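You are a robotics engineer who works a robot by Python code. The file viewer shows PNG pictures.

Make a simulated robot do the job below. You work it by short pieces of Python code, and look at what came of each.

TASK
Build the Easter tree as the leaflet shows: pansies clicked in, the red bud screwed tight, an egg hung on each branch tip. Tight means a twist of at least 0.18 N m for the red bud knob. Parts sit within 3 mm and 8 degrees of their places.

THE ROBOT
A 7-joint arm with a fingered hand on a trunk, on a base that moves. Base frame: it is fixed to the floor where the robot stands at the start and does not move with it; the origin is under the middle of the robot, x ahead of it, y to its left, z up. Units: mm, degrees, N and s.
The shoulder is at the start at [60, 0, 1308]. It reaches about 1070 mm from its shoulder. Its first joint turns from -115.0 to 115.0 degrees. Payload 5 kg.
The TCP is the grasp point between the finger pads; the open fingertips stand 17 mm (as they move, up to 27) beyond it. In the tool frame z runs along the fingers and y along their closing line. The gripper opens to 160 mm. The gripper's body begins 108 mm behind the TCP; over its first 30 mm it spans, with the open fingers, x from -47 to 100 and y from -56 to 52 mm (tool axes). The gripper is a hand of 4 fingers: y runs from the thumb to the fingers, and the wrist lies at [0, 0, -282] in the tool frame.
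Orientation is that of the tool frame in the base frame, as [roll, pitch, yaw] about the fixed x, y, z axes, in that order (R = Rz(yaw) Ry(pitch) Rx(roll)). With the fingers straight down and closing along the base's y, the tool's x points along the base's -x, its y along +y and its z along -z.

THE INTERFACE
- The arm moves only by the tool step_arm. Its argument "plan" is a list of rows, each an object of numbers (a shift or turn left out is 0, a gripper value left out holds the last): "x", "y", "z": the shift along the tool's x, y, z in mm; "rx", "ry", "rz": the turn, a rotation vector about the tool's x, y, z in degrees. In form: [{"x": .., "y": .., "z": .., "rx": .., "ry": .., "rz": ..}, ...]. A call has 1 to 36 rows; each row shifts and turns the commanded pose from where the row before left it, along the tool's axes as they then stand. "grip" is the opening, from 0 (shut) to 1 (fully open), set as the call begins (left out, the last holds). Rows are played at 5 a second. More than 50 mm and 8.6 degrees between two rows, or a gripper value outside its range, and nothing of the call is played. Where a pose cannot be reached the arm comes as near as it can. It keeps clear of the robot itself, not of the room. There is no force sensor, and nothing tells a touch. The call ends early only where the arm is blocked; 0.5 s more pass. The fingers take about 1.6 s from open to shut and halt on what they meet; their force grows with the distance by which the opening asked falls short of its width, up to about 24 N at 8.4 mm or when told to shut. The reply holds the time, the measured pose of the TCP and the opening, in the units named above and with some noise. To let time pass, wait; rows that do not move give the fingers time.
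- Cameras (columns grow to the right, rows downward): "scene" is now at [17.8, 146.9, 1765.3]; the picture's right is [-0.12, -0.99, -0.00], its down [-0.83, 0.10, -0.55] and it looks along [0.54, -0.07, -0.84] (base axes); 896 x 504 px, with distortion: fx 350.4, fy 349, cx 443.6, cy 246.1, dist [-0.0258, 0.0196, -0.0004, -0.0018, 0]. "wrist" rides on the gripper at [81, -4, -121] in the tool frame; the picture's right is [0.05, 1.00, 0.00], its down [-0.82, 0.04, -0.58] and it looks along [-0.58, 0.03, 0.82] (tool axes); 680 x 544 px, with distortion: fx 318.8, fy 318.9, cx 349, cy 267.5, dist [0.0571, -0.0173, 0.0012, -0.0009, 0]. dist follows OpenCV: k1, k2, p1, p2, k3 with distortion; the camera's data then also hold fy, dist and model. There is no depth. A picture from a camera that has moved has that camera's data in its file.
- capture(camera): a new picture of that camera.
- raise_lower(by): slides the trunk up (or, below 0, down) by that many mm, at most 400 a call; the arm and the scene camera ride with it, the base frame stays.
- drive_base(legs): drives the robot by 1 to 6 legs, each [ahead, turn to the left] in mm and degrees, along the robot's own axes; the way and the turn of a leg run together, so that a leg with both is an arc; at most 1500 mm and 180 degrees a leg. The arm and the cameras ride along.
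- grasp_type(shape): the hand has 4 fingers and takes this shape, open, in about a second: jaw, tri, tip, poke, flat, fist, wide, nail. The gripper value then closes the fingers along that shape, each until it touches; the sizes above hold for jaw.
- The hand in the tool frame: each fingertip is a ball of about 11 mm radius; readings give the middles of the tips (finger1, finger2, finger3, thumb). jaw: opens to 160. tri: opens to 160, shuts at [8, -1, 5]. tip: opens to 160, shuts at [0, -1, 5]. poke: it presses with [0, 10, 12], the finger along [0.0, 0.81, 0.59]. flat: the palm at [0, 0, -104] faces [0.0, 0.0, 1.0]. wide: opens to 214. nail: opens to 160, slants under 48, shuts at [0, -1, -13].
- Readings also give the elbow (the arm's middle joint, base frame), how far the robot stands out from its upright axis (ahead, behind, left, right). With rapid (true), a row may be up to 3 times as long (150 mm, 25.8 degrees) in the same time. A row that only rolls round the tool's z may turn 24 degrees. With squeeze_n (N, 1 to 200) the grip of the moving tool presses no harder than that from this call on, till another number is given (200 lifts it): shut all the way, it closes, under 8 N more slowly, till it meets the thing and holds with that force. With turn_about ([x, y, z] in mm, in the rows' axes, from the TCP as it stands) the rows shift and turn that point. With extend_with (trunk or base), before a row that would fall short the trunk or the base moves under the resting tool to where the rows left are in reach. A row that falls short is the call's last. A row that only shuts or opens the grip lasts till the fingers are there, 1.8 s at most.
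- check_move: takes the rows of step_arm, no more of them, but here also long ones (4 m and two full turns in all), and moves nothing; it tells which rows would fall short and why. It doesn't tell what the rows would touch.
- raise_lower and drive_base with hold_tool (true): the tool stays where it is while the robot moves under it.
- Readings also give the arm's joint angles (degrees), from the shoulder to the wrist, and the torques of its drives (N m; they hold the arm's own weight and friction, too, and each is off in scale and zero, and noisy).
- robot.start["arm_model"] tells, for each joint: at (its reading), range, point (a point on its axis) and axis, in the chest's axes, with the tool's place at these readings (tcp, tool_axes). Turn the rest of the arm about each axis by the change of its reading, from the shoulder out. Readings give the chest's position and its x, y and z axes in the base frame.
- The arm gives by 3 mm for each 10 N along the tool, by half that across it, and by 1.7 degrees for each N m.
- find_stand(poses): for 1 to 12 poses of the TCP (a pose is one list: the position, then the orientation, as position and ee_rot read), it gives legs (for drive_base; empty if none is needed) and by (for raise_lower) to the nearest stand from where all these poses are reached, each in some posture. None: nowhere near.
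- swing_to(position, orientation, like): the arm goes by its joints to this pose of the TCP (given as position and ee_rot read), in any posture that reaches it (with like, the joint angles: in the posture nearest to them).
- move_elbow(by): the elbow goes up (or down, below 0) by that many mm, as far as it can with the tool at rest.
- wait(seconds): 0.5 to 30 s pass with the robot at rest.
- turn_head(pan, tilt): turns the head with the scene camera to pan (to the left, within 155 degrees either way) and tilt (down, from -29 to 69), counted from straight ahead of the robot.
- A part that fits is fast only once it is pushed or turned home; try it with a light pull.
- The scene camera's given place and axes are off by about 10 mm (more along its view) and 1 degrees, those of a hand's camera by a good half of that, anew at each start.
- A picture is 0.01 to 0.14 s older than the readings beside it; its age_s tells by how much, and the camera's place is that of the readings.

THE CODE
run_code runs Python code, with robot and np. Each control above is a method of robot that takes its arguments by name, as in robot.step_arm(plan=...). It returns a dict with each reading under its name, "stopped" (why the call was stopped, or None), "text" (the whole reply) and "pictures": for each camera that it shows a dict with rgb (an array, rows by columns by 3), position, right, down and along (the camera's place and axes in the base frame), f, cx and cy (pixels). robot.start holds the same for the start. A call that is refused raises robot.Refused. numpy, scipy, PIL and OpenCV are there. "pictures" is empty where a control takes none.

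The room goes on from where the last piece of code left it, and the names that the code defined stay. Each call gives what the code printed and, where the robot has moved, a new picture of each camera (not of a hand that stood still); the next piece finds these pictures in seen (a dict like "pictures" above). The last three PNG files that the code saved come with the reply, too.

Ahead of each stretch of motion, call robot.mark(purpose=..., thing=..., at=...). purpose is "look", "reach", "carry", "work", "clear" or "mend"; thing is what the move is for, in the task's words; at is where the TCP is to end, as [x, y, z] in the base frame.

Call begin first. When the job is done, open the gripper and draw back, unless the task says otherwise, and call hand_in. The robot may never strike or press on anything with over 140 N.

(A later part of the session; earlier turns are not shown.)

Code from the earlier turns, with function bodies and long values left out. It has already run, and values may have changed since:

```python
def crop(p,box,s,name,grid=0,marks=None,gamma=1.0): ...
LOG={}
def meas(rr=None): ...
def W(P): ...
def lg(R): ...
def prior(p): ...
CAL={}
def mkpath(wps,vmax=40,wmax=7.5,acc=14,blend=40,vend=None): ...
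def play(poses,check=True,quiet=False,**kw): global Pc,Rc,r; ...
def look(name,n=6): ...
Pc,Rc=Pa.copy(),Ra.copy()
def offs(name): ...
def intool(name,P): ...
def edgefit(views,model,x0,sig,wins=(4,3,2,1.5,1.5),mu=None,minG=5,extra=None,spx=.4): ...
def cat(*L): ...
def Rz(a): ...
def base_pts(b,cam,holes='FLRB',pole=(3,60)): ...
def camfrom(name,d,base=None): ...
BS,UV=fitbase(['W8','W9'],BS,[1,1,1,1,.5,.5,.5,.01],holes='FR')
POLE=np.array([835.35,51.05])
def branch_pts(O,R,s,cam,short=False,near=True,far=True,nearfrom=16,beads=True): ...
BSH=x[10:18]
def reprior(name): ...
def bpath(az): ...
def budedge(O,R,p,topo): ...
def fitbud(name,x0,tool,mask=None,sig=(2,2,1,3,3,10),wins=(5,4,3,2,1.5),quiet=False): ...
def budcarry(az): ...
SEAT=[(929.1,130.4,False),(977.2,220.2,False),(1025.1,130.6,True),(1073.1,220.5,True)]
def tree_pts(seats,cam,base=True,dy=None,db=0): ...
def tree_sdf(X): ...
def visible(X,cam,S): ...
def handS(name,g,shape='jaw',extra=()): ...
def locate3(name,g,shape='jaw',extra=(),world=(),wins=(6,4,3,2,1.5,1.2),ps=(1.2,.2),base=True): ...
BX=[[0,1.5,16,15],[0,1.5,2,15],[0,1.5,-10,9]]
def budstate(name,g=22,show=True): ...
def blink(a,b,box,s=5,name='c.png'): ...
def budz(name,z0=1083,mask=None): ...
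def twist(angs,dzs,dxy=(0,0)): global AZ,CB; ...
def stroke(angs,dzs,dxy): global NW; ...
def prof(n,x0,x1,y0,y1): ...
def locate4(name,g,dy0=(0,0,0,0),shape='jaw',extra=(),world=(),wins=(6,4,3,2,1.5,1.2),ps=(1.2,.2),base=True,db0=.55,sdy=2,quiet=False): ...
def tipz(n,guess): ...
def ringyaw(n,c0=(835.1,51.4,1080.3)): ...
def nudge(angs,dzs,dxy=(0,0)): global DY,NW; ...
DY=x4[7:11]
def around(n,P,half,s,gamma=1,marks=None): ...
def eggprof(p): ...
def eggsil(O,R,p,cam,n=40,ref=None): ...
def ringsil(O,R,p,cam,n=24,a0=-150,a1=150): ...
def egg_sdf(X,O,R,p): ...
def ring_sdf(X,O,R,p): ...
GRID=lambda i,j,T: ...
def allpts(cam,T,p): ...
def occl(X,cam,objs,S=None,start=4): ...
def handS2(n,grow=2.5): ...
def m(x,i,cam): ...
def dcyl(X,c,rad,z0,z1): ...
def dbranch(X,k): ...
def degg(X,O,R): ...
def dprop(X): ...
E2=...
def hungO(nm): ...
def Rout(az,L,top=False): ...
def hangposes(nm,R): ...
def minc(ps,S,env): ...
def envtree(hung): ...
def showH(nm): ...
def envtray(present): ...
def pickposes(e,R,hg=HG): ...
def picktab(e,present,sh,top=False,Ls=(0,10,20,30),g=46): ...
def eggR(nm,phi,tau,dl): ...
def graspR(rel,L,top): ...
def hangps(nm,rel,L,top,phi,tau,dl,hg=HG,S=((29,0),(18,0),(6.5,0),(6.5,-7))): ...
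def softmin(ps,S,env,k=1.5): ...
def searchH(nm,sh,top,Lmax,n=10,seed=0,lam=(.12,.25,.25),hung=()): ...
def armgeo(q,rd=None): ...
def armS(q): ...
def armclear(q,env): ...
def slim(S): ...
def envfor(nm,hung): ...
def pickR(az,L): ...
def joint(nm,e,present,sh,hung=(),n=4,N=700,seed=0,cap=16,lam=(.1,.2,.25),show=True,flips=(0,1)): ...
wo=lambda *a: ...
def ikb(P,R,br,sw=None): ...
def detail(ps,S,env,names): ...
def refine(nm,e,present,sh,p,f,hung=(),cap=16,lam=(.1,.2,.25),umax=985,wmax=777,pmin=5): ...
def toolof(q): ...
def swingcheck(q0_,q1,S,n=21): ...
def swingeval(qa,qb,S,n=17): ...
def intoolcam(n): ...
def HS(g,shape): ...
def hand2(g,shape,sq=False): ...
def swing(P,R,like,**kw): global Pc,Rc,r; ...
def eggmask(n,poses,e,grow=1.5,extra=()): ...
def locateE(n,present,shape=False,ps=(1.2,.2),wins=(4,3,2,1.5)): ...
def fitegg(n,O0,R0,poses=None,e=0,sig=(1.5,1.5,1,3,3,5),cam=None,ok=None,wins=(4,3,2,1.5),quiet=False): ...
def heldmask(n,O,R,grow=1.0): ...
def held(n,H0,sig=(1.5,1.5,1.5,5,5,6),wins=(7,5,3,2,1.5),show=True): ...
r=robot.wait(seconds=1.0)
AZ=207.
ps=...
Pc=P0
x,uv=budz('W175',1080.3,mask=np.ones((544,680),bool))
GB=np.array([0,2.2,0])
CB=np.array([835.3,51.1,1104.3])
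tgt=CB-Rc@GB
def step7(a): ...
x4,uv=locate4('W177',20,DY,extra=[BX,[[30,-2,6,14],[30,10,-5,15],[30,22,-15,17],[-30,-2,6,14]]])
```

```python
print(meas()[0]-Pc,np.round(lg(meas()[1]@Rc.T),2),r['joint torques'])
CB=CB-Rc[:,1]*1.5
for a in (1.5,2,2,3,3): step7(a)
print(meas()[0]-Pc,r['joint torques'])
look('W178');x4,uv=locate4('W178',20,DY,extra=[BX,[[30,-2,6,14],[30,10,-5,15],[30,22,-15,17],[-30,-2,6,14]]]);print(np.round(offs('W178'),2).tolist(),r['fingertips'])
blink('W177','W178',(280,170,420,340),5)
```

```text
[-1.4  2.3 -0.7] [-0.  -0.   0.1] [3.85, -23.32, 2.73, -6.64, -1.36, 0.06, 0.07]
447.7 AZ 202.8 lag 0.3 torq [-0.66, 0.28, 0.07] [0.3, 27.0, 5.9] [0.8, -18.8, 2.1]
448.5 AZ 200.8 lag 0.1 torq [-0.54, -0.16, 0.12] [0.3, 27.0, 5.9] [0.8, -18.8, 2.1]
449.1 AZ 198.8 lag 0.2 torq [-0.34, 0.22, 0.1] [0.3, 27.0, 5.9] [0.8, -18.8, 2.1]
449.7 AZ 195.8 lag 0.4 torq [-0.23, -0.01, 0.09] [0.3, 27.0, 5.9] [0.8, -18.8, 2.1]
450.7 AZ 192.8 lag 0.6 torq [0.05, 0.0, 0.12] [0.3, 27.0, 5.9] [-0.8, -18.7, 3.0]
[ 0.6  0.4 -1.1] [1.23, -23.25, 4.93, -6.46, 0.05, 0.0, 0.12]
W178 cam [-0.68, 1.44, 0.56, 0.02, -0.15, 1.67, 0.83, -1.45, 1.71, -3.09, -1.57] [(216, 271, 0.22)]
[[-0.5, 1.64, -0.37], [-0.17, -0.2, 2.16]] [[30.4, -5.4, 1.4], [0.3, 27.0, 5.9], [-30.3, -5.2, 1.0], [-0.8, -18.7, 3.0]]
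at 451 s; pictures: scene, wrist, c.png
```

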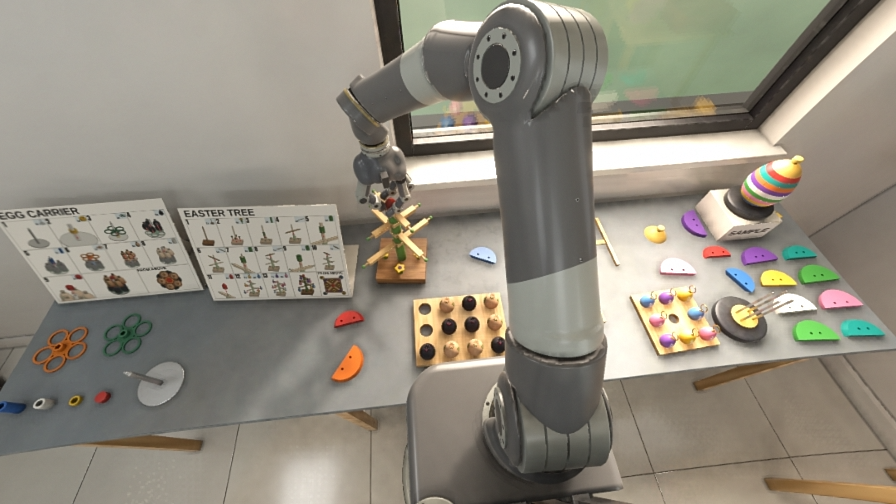

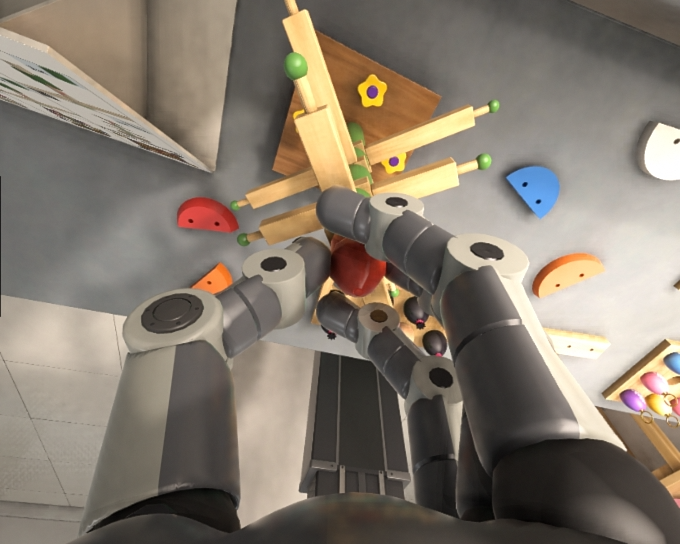

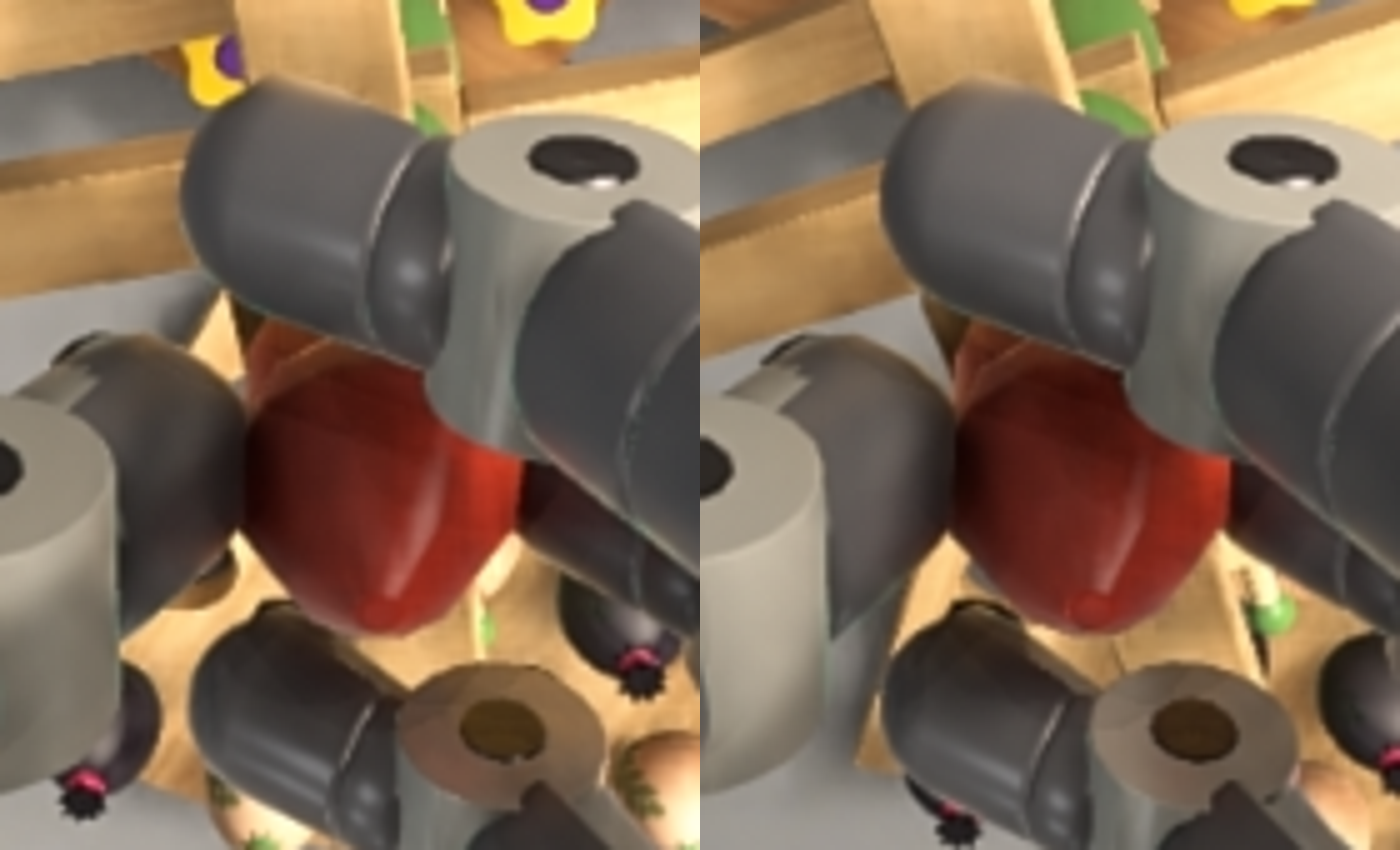

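```python
XF=[BX,[[30,-2,6,14],[30,10,-5,15],[30,22,-15,17],[-30,-2,6,14]]]
def treeyaw(n,extra=XF,g=20,rng=np.arange(-14,3,1.5)):
    reprior(n);c0=dict(CAL[n]);best=[]
    for d in rng:
        CAL[n]=dict(c0);q=dict(c0);q['mask']=np.ones((544,680),bool);q['mask'][485:]=False;pri=prior(LOG[n]);S=handS(n,g,'jaw',extra)
        A=tree_pts(SEAT,q,True,DY+d,.6+d)[0];ok=visible(A,q,S)&((A-q['position'])@q['along']>40)
        def m(x,i,cam):
            c=camfrom(n,x[:6],pri);a,t=tree_pts(SEAT,c,True,DY+x[6],.6+x[6]);return a[ok],t[ok],c
        x,sd,UV,st=edgefit([q],m,np.r_[np.zeros(6),d],[1.5]*3+[.25,.25,.03,3],wins=(5,3,2,1.5),minG=4);best.append((st[0][0]/st[0][1]/(st[0][2]+.2),x,st,UV[0]))
    b=max(best,key=lambda a:a[0]);CAL[n]=camfrom(n,b[1][:6],pri);print(n,np.round(b[1],2).tolist(),b[2]);return b[1][6],b[3]
treeyaw('W177',rng=(-2,0));d,uv=treeyaw('W178',rng=(-8,-5,-2))
crop(CAL['W178'],(200,0,540,330),3.5,'a.png',marks=uv)
```

```text
W177 [-0.45, 1.63, 0.54, -0.3, -0.03, 0.04, -0.06] [(271, 293, 0.28)]
W178 [-0.49, 2.26, 1.4, -0.11, -0.14, 0.01, -1.97] [(225, 272, 0.33)]
at 451 s; pictures: a.png
```

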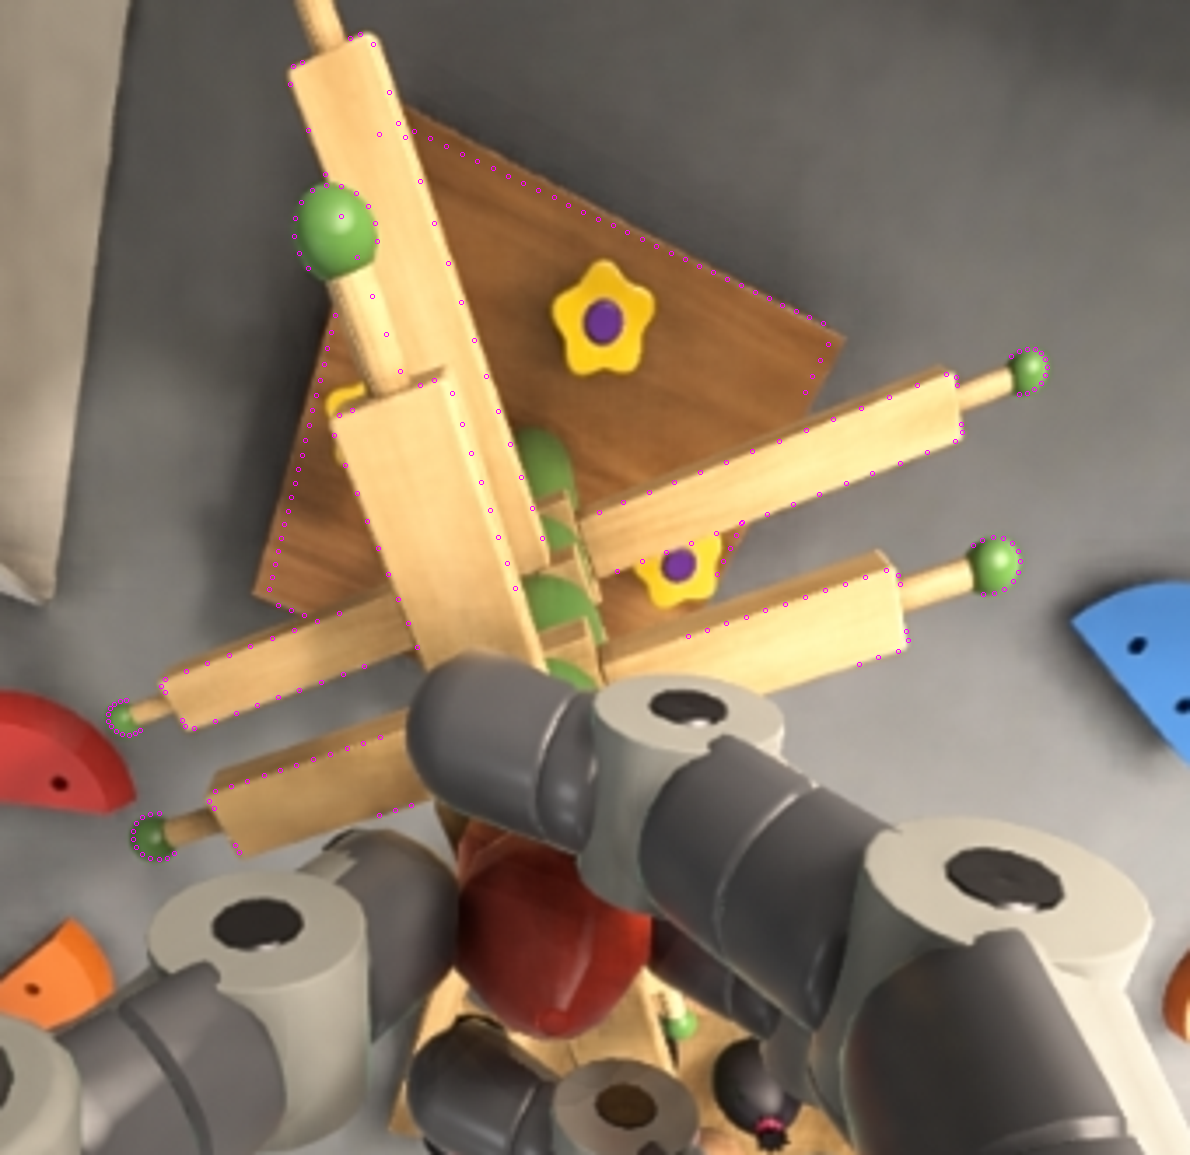

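```python
def tree_pts2(cam,dy,yaw):
    L=[]
    for k,(z,y,s) in enumerate(SEAT):
        a,t=branch_pts(np.r_[POLE,z],Rz(y+dy[k]+yaw),BSH,cam,s,nearfrom=20);L.append((a[36:],t[36:]))
    b=np.array(BS,float);b[4]+=.6;b[3]+=yaw;L.append(base_pts(b,cam,''));return cat(*L)
TY=-2.
def treeyaw(n,extra=XF,g=20,rng=(0,-2.5,-5,-8),shape='jaw'):
    global TY
    reprior(n);c0=dict(CAL[n]);best=[];pri=prior(LOG[n]);S=handS(n,g,shape,extra)
    for d in TY+np.array(rng):
        q=dict(c0);q['mask']=np.ones((544,680),bool);q['mask'][485:]=False
        A=tree_pts2(q,DY,d)[0];ok=visible(A,q,S)&((A-q['position'])@q['along']>40)
        def m(x,i,cam):
            c=camfrom(n,x[:6],pri);a,t=tree_pts2(c,DY,x[6]);return a[ok],t[ok],c
        x,sd,UV,st=edgefit([q],m,np.r_[np.zeros(6),d],[1.5]*3+[.25,.25,.03,3],wins=(5,3,2,1.5),minG=4);best.append((st[0][0]/st[0][1]/(st[0][2]+.2),x,st,UV[0]))
    b=max(best,key=lambda a:a[0]);CAL[n]=camfrom(n,b[1][:6],pri);TY=b[1][6];print(n,np.round(b[1],2).tolist(),b[2],'tool-cmd',np.round(offs(n)[0],2));return b[3]
DY=np.array([-1.05,-1.75,-2.7,-4.05]);TY=0
treeyaw('W175',extra=(),g=46,rng=(0,));treeyaw('W177',rng=(0,));treeyaw('W178',rng=(-2,))
def stepz(a,dz):
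    play(twist([a],[dz]),quiet=True,check=False);P,R=meas();print(r['time'],'AZ',round(AZ,1),'err',np.round(P-Pc,1),'lag',round(lg(R@Rc.T)[2],2),'torq',r['joint torques'],r['fingertips'][1],r['fingertips'][3])
stepz(0,-2);stepz(0,-1.5);stepz(3,-.3);stepz(4,-.2);stepz(4,-.1)
look('W179');uv=treeyaw('W179',rng=(0,-3,-6));blink('W178','W179',(280,170,420,340),5)
```

```text
W175 [0.06, 0.65, 0.97, -0.08, -0.02, 0.0, -0.21] [(338, 354, 0.21)] tool-cmd [0.2 0.5 0.9]
W177 [-0.32, 1.44, 0.64, -0.25, -0.02, -0.0, -0.2] [(272, 293, 0.23)] tool-cmd [-0.7  2.7  0.1]
W178 [-0.41, 2.14, 1.05, -0.14, -0.09, -0.0, -2.12] [(250, 273, 0.27)] tool-cmd [-0.2  2.3  0.1]
451.6 AZ 192.8 err [0.6 0.6 0.5] lag 0.6 torq [-0.13, -20.62, 3.93, -5.7, 0.04, -0.18, 0.14] [0.3, 27.0, 5.9] [0.2, -19.2, 1.8]
452.0 AZ 192.8 err [0.5 0.5 1.8] lag 0.6 torq [2.24, -19.71, 3.01, -4.71, 0.0, 0.07, 0.14] [0.3, 27.0, 5.9] [0.2, -19.2, 1.8]
452.6 AZ 189.8 err [1.  0.5 1.1] lag 0.4 torq [1.78, -19.68, 3.08, -5.0, -0.09, 0.28, 0.16] [0.3, 27.0, 5.9] [0.2, -19.2, 1.8]
453.4 AZ 185.8 err [1.1 0.  1.5] lag 0.5 torq [1.1, -20.09, 2.75, -5.29, -0.33, -0.01, 0.16] [0.3, 27.0, 5.9] [0.4, -18.8, 3.2]
454.0 AZ 181.8 err [ 1.8 -0.3  2.2] lag 0.1 torq [-0.7, -20.56, 4.12, -4.52, 0.73, 0.72, 0.18] [0.3, 27.0, 5.9] [0.4, -18.8, 3.2]
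W179 [-0.17, 2.3, 0.88, -0.19, -0.04, -0.0, -2.21] [(232, 257, 0.37)] tool-cmd [1.1 2.3 2.6]
at 454 s; pictures: scene, wrist, c.png
```

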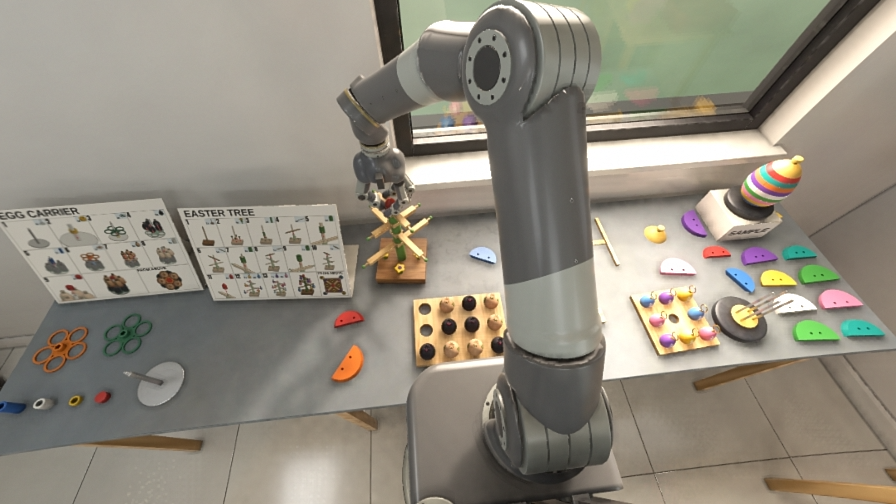

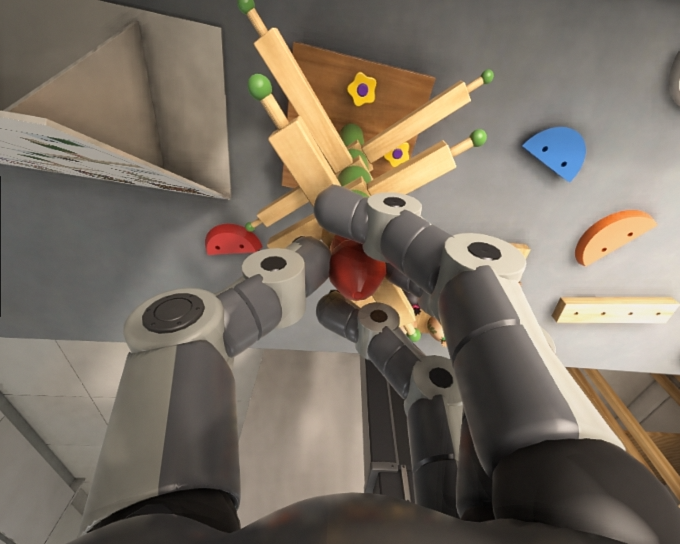

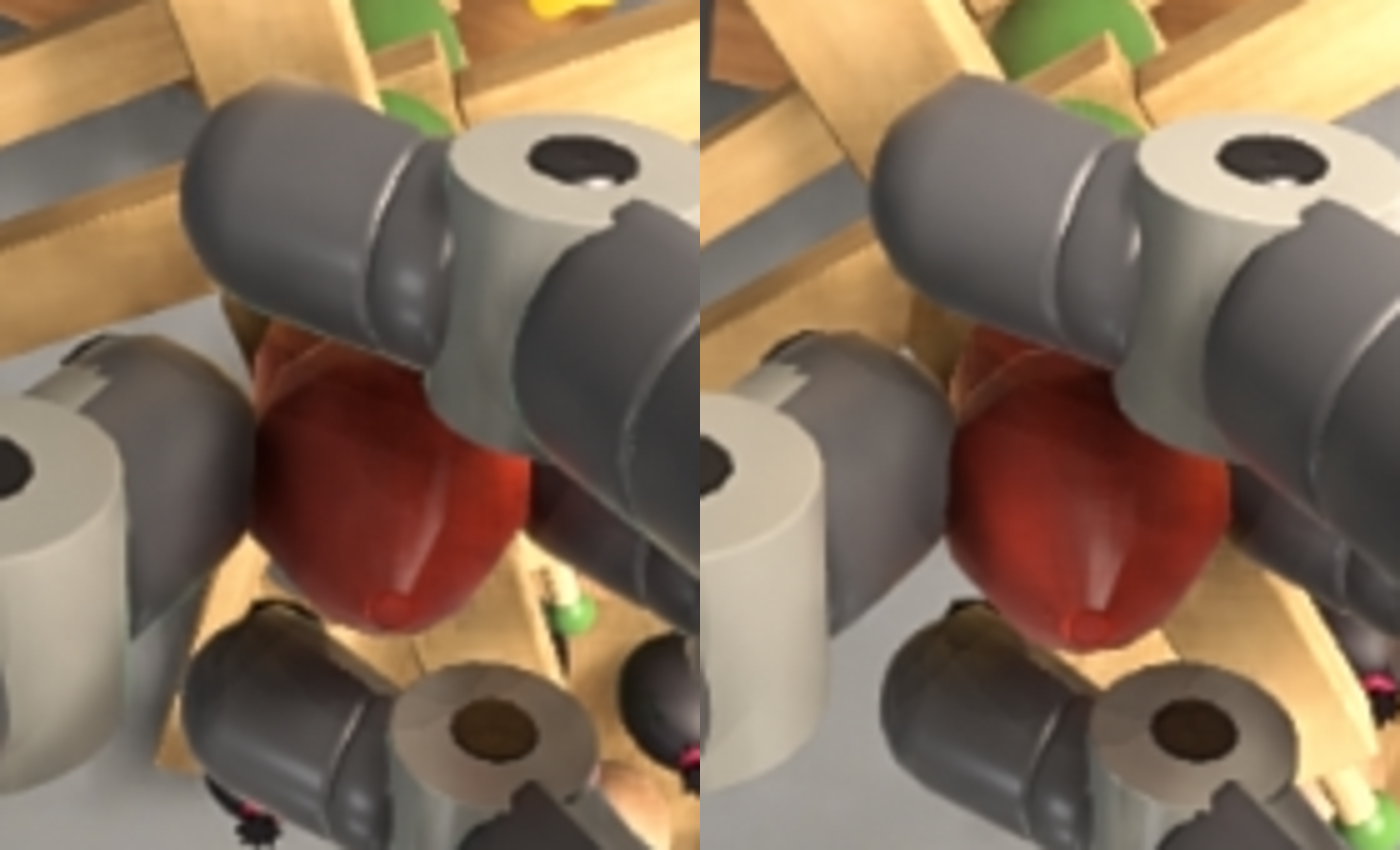

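```python
GB=np.array([0,4.7,0]);CB=Pc+Rc@GB+np.array([0.9,-0.5,0])
for k in range(4): stepz(5,-.35)
look('W180');uv=treeyaw('W180',rng=(0,-3,-6));blink('W179','W180',(280,170,420,340),5)
```

```text
454.8 AZ 176.8 err [ 1.1 -1.3  0.7] lag 0.2 torq [-0.16, -20.63, 4.42, -5.0, 0.75, 0.7, 0.14] [-0.2, 26.1, 5.3] [0.4, -18.8, 3.2]
455.4 AZ 171.8 err [-0.7  0.8  0.5] lag 0.2 torq [-0.61, -20.98, 4.02, -4.67, 0.8, 0.57, 0.17] [-0.2, 26.1, 5.3] [0.4, -18.8, 3.2]
455.9 AZ 166.8 err [-0.7  0.8  0.3] lag 0.2 torq [-0.16, -21.32, 3.9, -5.36, 0.55, 0.46, 0.18] [-0.2, 26.1, 5.3] [0.4, -18.8, 3.2]
456.4 AZ 161.8 err [ 0.3 -0.1  0.9] lag 0.6 torq [-0.16, -20.56, 3.83, -5.69, 0.76, 0.53, 0.22] [-0.2, 26.1, 5.3] [0.4, -18.8, 3.2]
W180 [-0.15, 2.46, 1.47, -0.13, -0.02, -0.0, -2.2] [(221, 227, 0.34)] tool-cmd [0.5 2.2 2.4]
at 456 s; pictures: scene, wrist, c.png
```

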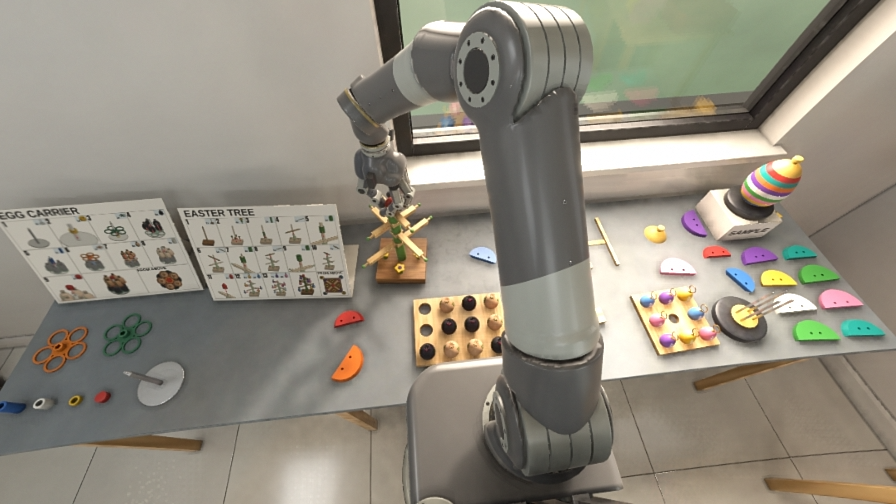

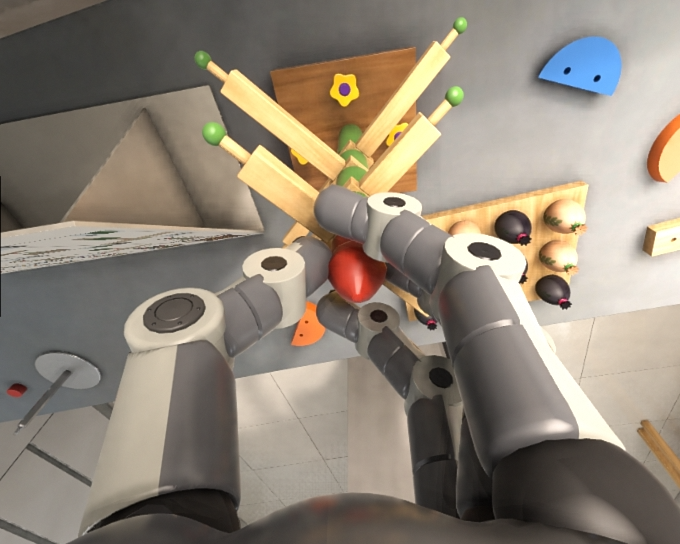

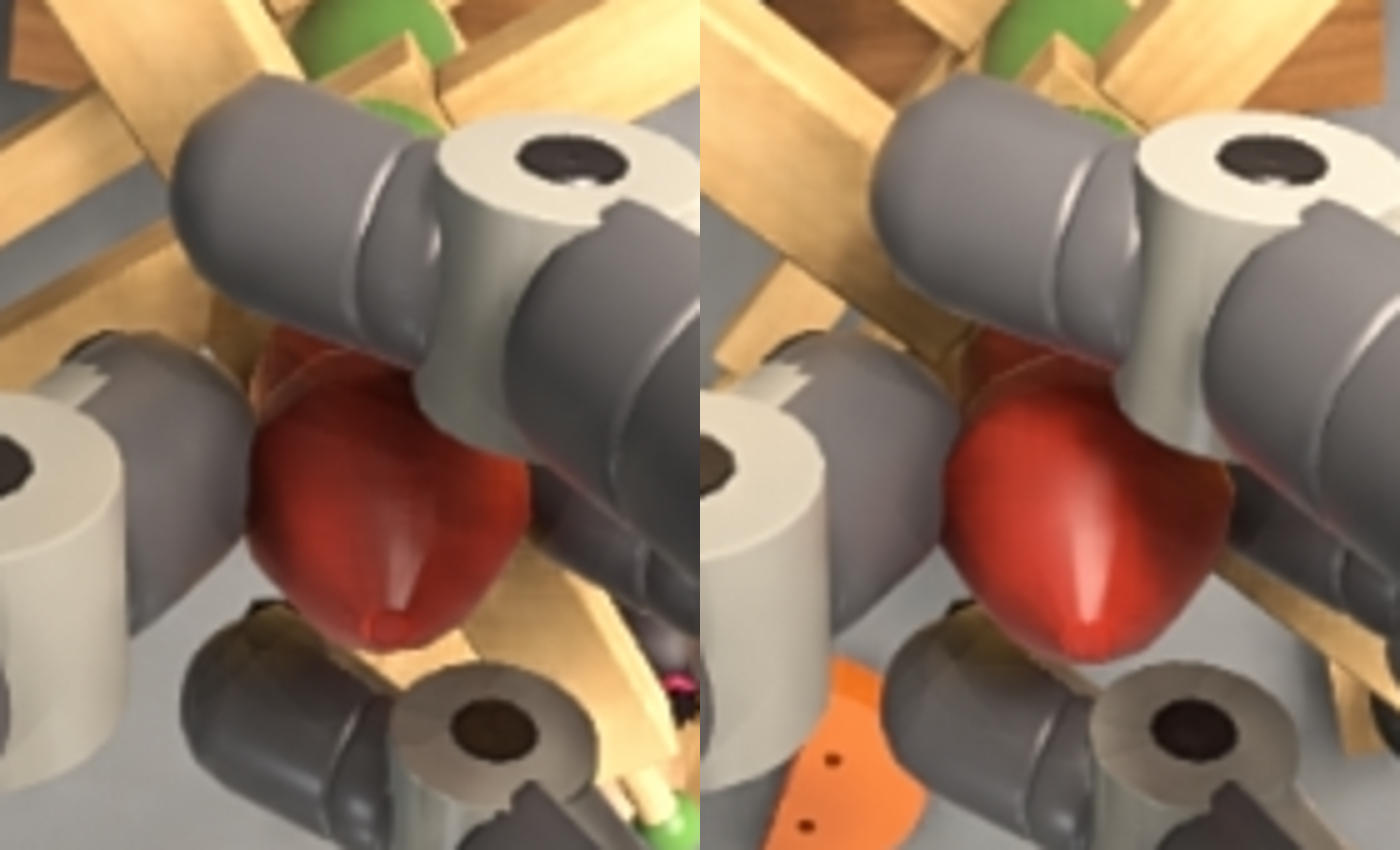

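```python
print(r['joint angles'],Pc)
P0=Pc.copy()
play([(P0+[0,0,2.2],Rc)],grip=46/160,quiet=True);print(r['time'],r['fingertips'])
if r['fingertips'][1][1]<30: play([(Pc.copy(),Rc)],quiet=True);print(r['time'],r['fingertips'])
GB=np.array([0,-1.5,0]);CB0=Pc+Rc@GB;CB=CB0.copy()
ps=twist([-5,-12,-16,-16,-11,-5],[2.5,2.5,1,0,0,0],(835.2-CB[0],49.8-CB[1]));print(AZ,CB,minc(ps,HS(46,'jaw'),{k:E2[k] for k in('b4','trunk','leaf')}))
play(ps)
r=robot.grasp_type(shape='tip');print(r['fingertips'])
look('W181');uv=treeyaw('W181',extra=(),g=160,shape='tip',rng=(0,));x,uv=budz('W181',1080.3,mask=np.ones((544,680),bool));print([float(a) for a in ringyaw('W181')],'bud in tool',intool('W181',x[:3]))
crop(CAL['W181'],(270,170,430,330),5,'b.png',marks=uv)
```

```text
[-2.7, 36.8, 26.2, 96.1, -36.4, 60.6, 128.5] [ 837.1   53.9 1098.8]
457.1 [[29.3, -2.3, 1.3], [-0.5, 29.9, 5.6], [-29.9, -1.6, 0.7], [-0.5, -21.4, 3.0]]
457.8 [[29.7, 32.7, 6.9], [0.2, 36.0, 5.6], [-29.5, 32.7, 6.4], [-0.9, -35.7, 3.6]]
226.8 [ 835.2   49.8 1107. ] (np.float64(6.268885640593041), 'trunk')
Traceback (most recent call last):
  File "code287", line 7, in <module>
    play(ps)
    ~~~~^^^^
  File "code17", line 31, in play
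    r=robot.step_arm(plan=rows,**kw);Pc,Rc=np.array(poses[-1][0],float),poses[-1][1]
Refused: row 2 steps farther than a row can; nothing moved
at 458 s; pictures: scene, wrist
```

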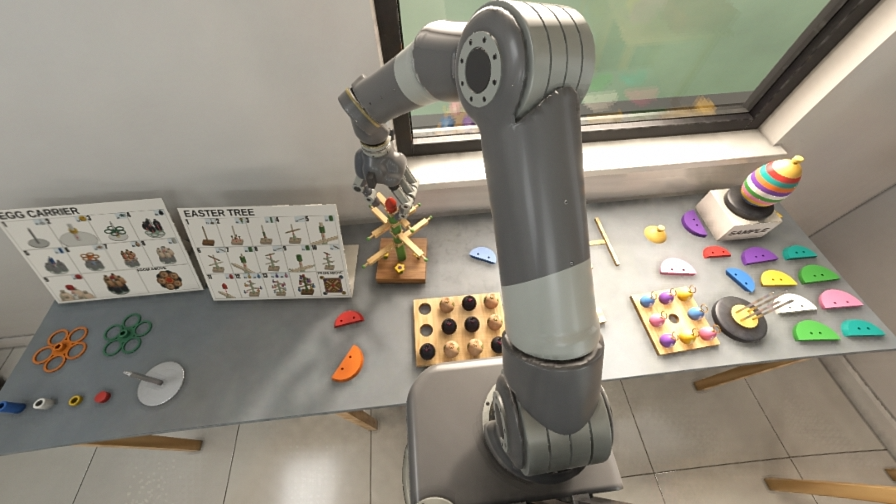

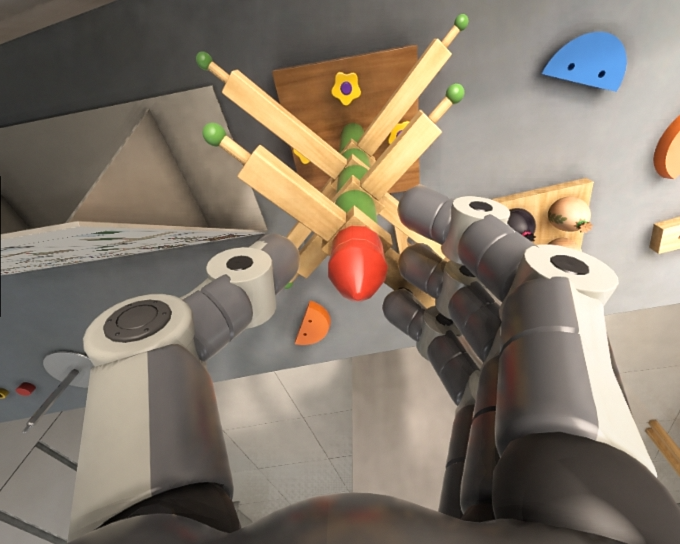

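```python
look('W181');uv=treeyaw('W181',extra=(),g=46,rng=(0,));x,uv=budz('W181',1080.3,mask=np.ones((544,680),bool));print([float(a) for a in ringyaw('W181')],'bud in tool',intool('W181',x[:3]))
AZ=161.8;Pt,Rt=CAL['W181']['tool'];dP=offs('W181')[0];CBt=np.r_[x[:2]-dP[:2],1106.3];print(CBt)
GB=np.array([0,-1.5,0]);CB=Pc+Rc@GB
ps=twist([-4,-8,-8.4],[2.5,2,.8],CBt[:2]-CB[:2]);play(ps,quiet=True)
r=robot.grasp_type(shape='tip');print(r['fingertips'])
yb=ringyaw('W181')[0];a=(yb-AZ)%30+30;print('wind back',a)
ps=twist(-np.array([.12,.24,.28,.24,.12])*a,[0]*5);play(ps,grip=38/160)
look('W182');uv=treeyaw('W182',extra=(),g=38,shape='tip',rng=(0,));x,uv=budz('W182',1080.3,mask=np.ones((544,680),bool));print([float(a) for a in ringyaw('W182')],'bud in tool',intool('W182',x[:3]),r['fingertips'])
crop(CAL['W182'],(270,170,430,330),5,'b.png',marks=uv)
```

```text
W181 [0.12, 2.27, 1.7, -0.02, 0.1, -0.0, -1.99] [(260, 272, 0.31)] tool-cmd [0.2 2.6 0.8]
W181 [836.22, 50.88, 1081.27, 161.9] rel yaw 0.1 [0.12, 0.04, 0.18, 0.84] [(75, 75, 0.3)] tool z 1101.76
[12.0, 0.2, 0.5, -0.5, 5.2, 4.5] bud in tool [ 0.7  5.7 20.5]
[ 836.1   48.3 1106.3]
[[29.5, 120.8, -12.0], [0.9, 89.7, 7.1], [-29.1, 114.8, -7.8], [0.0, -87.6, 6.0]]
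wind back 39.79999999999998
t 461.3 5 rows; cmd [ 837.1   47.2 1106.3] err [ 0.3 -1.1  0.6] [-0.01, -0.14, -0.0] open 84.0 q [6.1, 38.6, 37.2, 96.9, -44.9, 63.0, 73.0] tips [0.5, 45.0, 6.0] [-0.1, -61.5, 4.2]
W182 [-0.45, 2.26, 1.33, 0.01, -0.14, -0.0, -1.94] [(336, 369, 0.26)] tool-cmd [0.  1.3 1.1]
W182 [835.69, 51.79, 1080.84, -136.74] rel yaw 1.3 [0.1, 0.09, 0.21, 0.87] [(68, 69, 0.26)] tool z 1107.4
[12.5, 0.5, 0.0, -0.25, 5.6, 4.7] bud in tool [ 1.  -3.4 26.6] [[30.4, 125.2, -14.9], [0.5, 45.0, 6.0], [-30.1, 124.9, -14.7], [-0.1, -61.5, 4.2]]
at 462 s; pictures: scene, wrist, b.png
```

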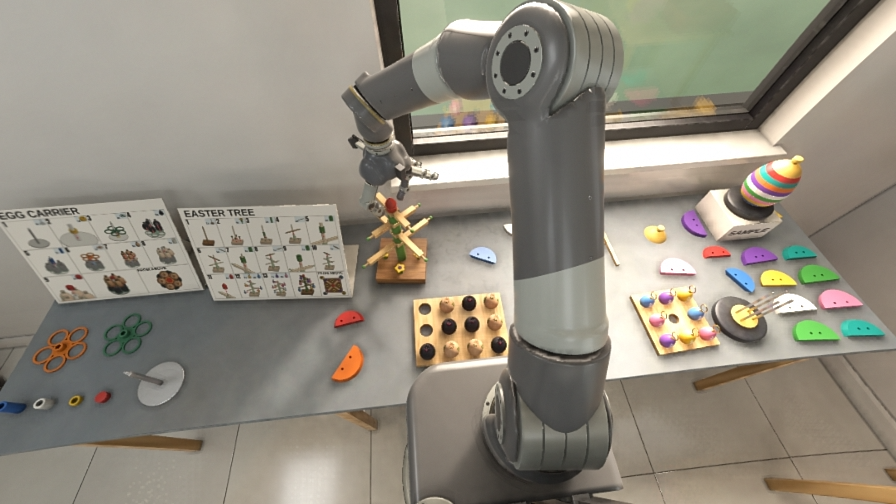

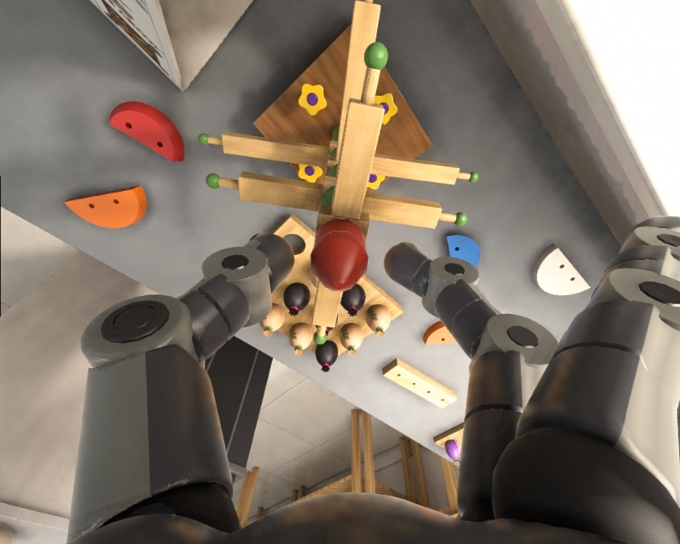

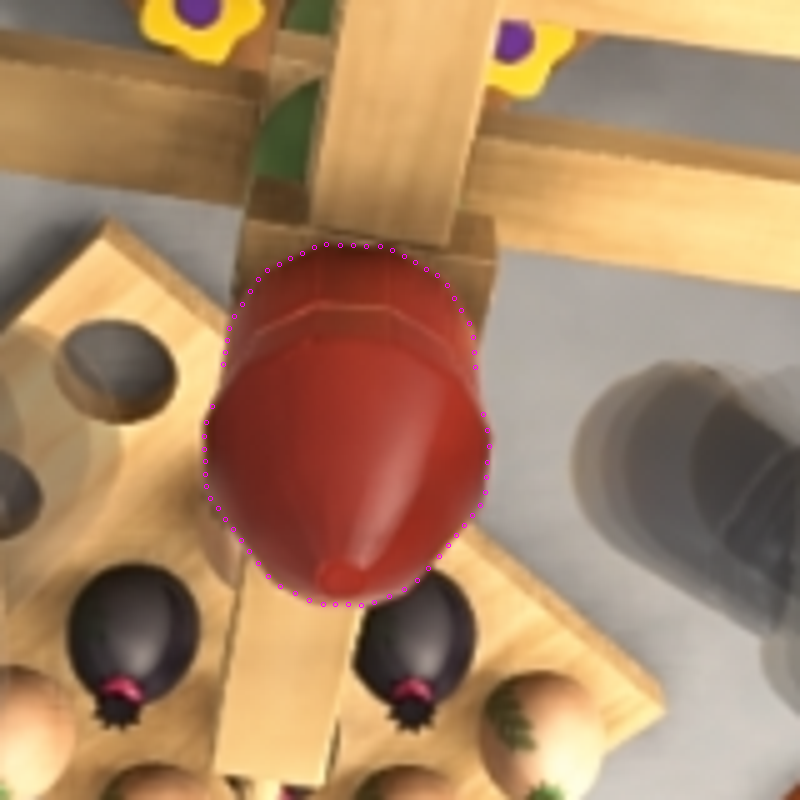

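```python
CB=CB+Rc@np.array([0.6,-1.5,0]);play(twist([0],[0]),quiet=True)
play([(Pc.copy(),Rc)],grip=0,squeeze_n=200,quiet=True);print(r['time'],r['fingertips'],r['joint torques'],meas()[0]-Pc)
stepz(0,-1.5);stepz(0,-1.5)
look('W183');uv=treeyaw('W183',extra=BX,g=20,shape='tip',rng=(0,));print([float(a) for a in ringyaw('W183')]);crop(CAL['W183'],(270,170,430,330),5,'b.png')
```

```text
464.2 [[29.6, 113.5, -4.9], [0.0, 20.0, 6.1], [-29.8, 112.9, -5.2], [-0.2, -25.8, 3.2]] [1.51, -22.33, 5.96, -6.26, -0.34, -0.27, -0.04] [-1.1 -1.4 -0.5]
464.8 AZ 222.0 err [-1.1 -1.3  0.9] lag -0.1 torq [0.58, -22.03, 5.63, -6.34, -0.29, -0.23, 0.05] [0.0, 20.0, 6.1] [-0.2, -25.8, 3.2]
465.2 AZ 222.0 err [-1.2 -1.3  2.1] lag -0.1 torq [-0.36, -19.79, 4.86, -5.34, -0.4, -0.44, 0.07] [0.0, 20.0, 6.1] [-0.2, -25.8, 3.2]
W183 [-0.51, 2.31, 1.57, -0.07, -0.09, -0.0, -1.89] [(331, 351, 0.27)] tool-cmd [-0.6  1.3  3. ]
[10.5, -1.4, 0.0, 0.0, 6.3, 5.2]
at 465 s; pictures: scene, wrist, b.png
```

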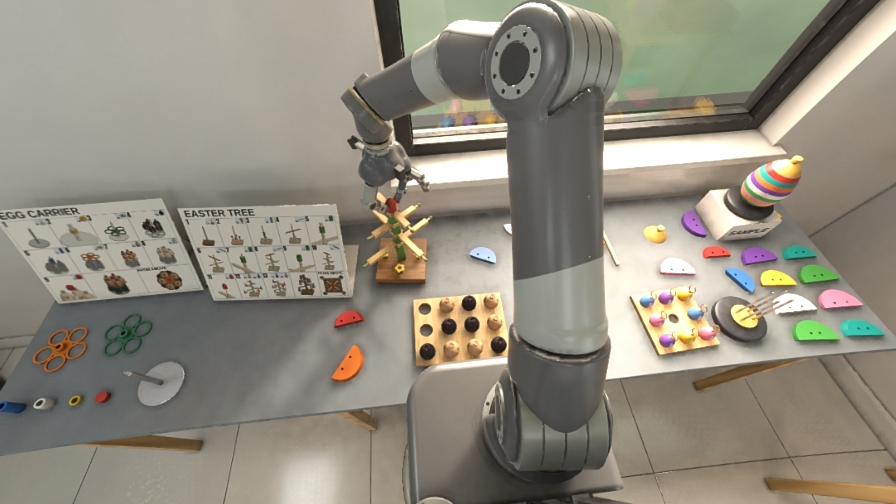

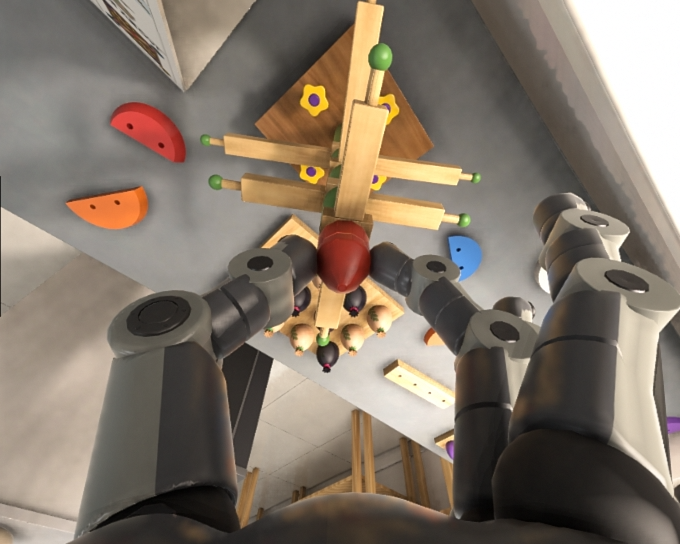

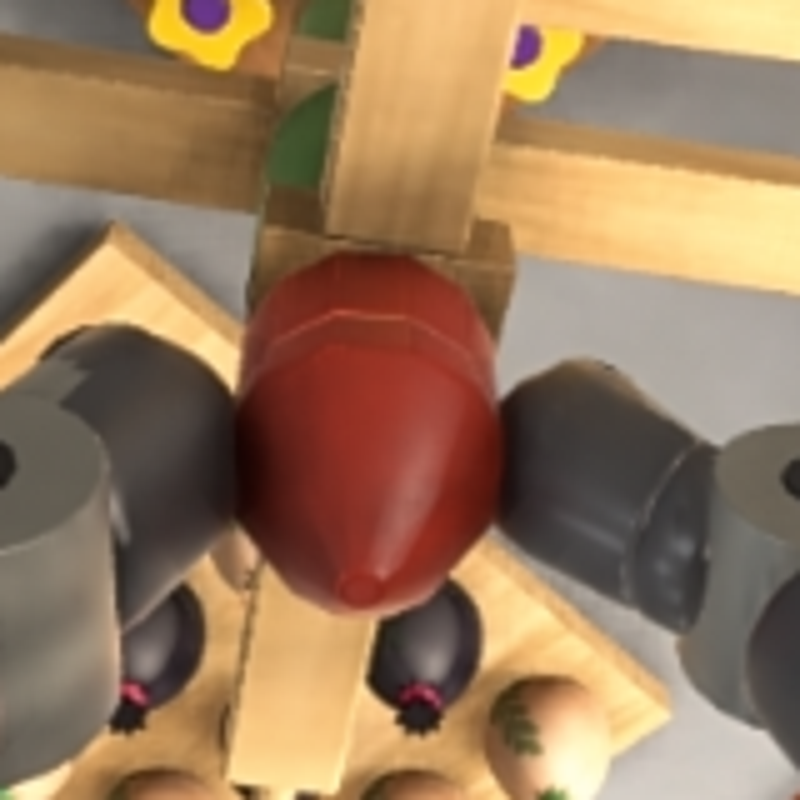

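View /tmp

```text
4.0K	/tmp
```

```python
import inspect, time
robot.mark(purpose='work',thing='red bud',at=W(Pc))
play(twist([2,4,4],[-1.5,0,0]),quiet=True,check=False);P,R=meas();print(r['time'],'AZ',AZ,'err',np.round(P-Pc,1),'lag',round(lg(R@Rc.T)[2],2),r['joint torques'],r['fingertips'][1],r['fingertips'][3])
look('W184');treeyaw('W184',extra=BX,g=20,shape='tip',rng=(0,-3,-6));print(ringyaw('W184'))
```

```text
466.2 AZ 212.00000000000003 err [-0.7  0.7  2.4] lag 0.3 [0.89, -19.0, 4.57, -5.29, 0.03, -0.15, 0.15] [-0.8, 19.9, 4.3] [-0.2, -25.8, 3.2]
W184 [-0.53, 1.65, 2.39, -0.16, -0.06, 0.0, -2.27] [(327, 356, 0.29)] tool-cmd [-0.6  1.6  4.2]
(np.float64(6.0), 3.7, np.float64(0.0), np.float64(-0.25), np.float64(6.3), np.float64(5.6))
at 466 s; pictures: scene, wrist
```

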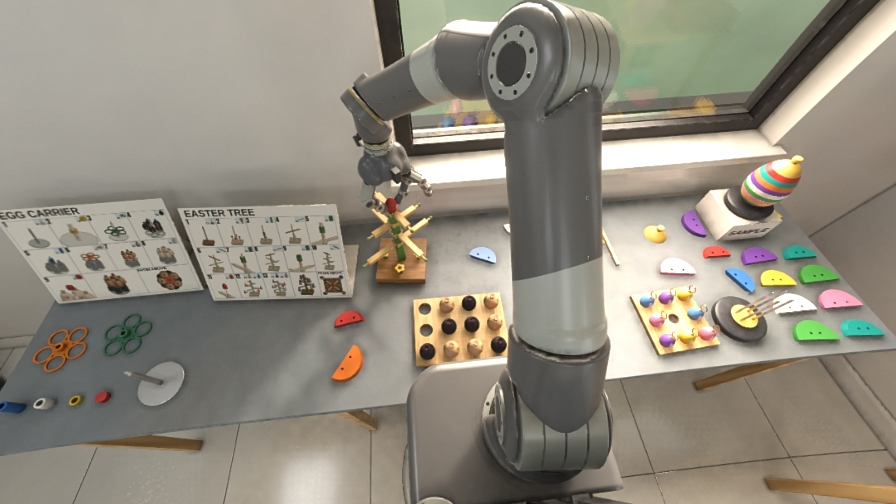

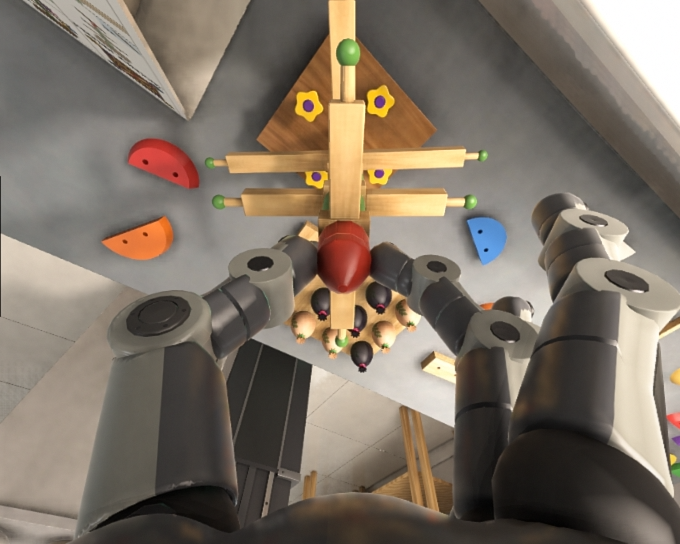

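```python
c=robot.capture(camera='wrist');print(c.keys());print(c['text'][:600])
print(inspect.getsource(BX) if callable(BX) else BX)
crop(CAL['W184'],(280,190,410,320),6,'a.png') if False else None
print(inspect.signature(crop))
```

```text
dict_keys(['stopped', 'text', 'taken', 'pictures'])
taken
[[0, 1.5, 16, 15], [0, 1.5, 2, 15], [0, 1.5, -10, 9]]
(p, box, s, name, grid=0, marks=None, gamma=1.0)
at 466 s; pictures: none, as the robot has not moved
```

```python
play(twist([5,5],[0,0]),quiet=True,check=False);P,R=meas();print(r['time'],'AZ',AZ,'err',np.round(P-Pc,1),'lag',round(lg(R@Rc.T)[2],2),r['joint torques'],r['fingertips'][1],r['fingertips'][3])
look('W185');treeyaw('W185',extra=BX,g=20,shape='tip',rng=(0,-3,-6));print(ringyaw('W185'))
crop(CAL['W185'],(280,190,410,320),6,'a.png');crop(CAL['W184'],(280,190,410,320),6,'b.png')
```

```text
467.0 AZ 202.00000000000003 err [-0.7  0.7  2.3] lag 0.3 [0.36, -18.96, 3.55, -5.22, 0.19, -0.22, 0.23] [-0.8, 19.9, 4.3] [-0.2, -25.8, 3.2]
W185 [-0.21, 1.77, 2.18, -0.1, -0.07, -0.0, -2.26] [(325, 342, 0.3)] tool-cmd [-0.6  1.8  4.1]
(np.float64(26.0), 3.7, np.float64(-0.5), np.float64(-0.25), np.float64(5.3), np.float64(4.5))
at 467 s; pictures: scene, wrist, a.png, b.png
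```

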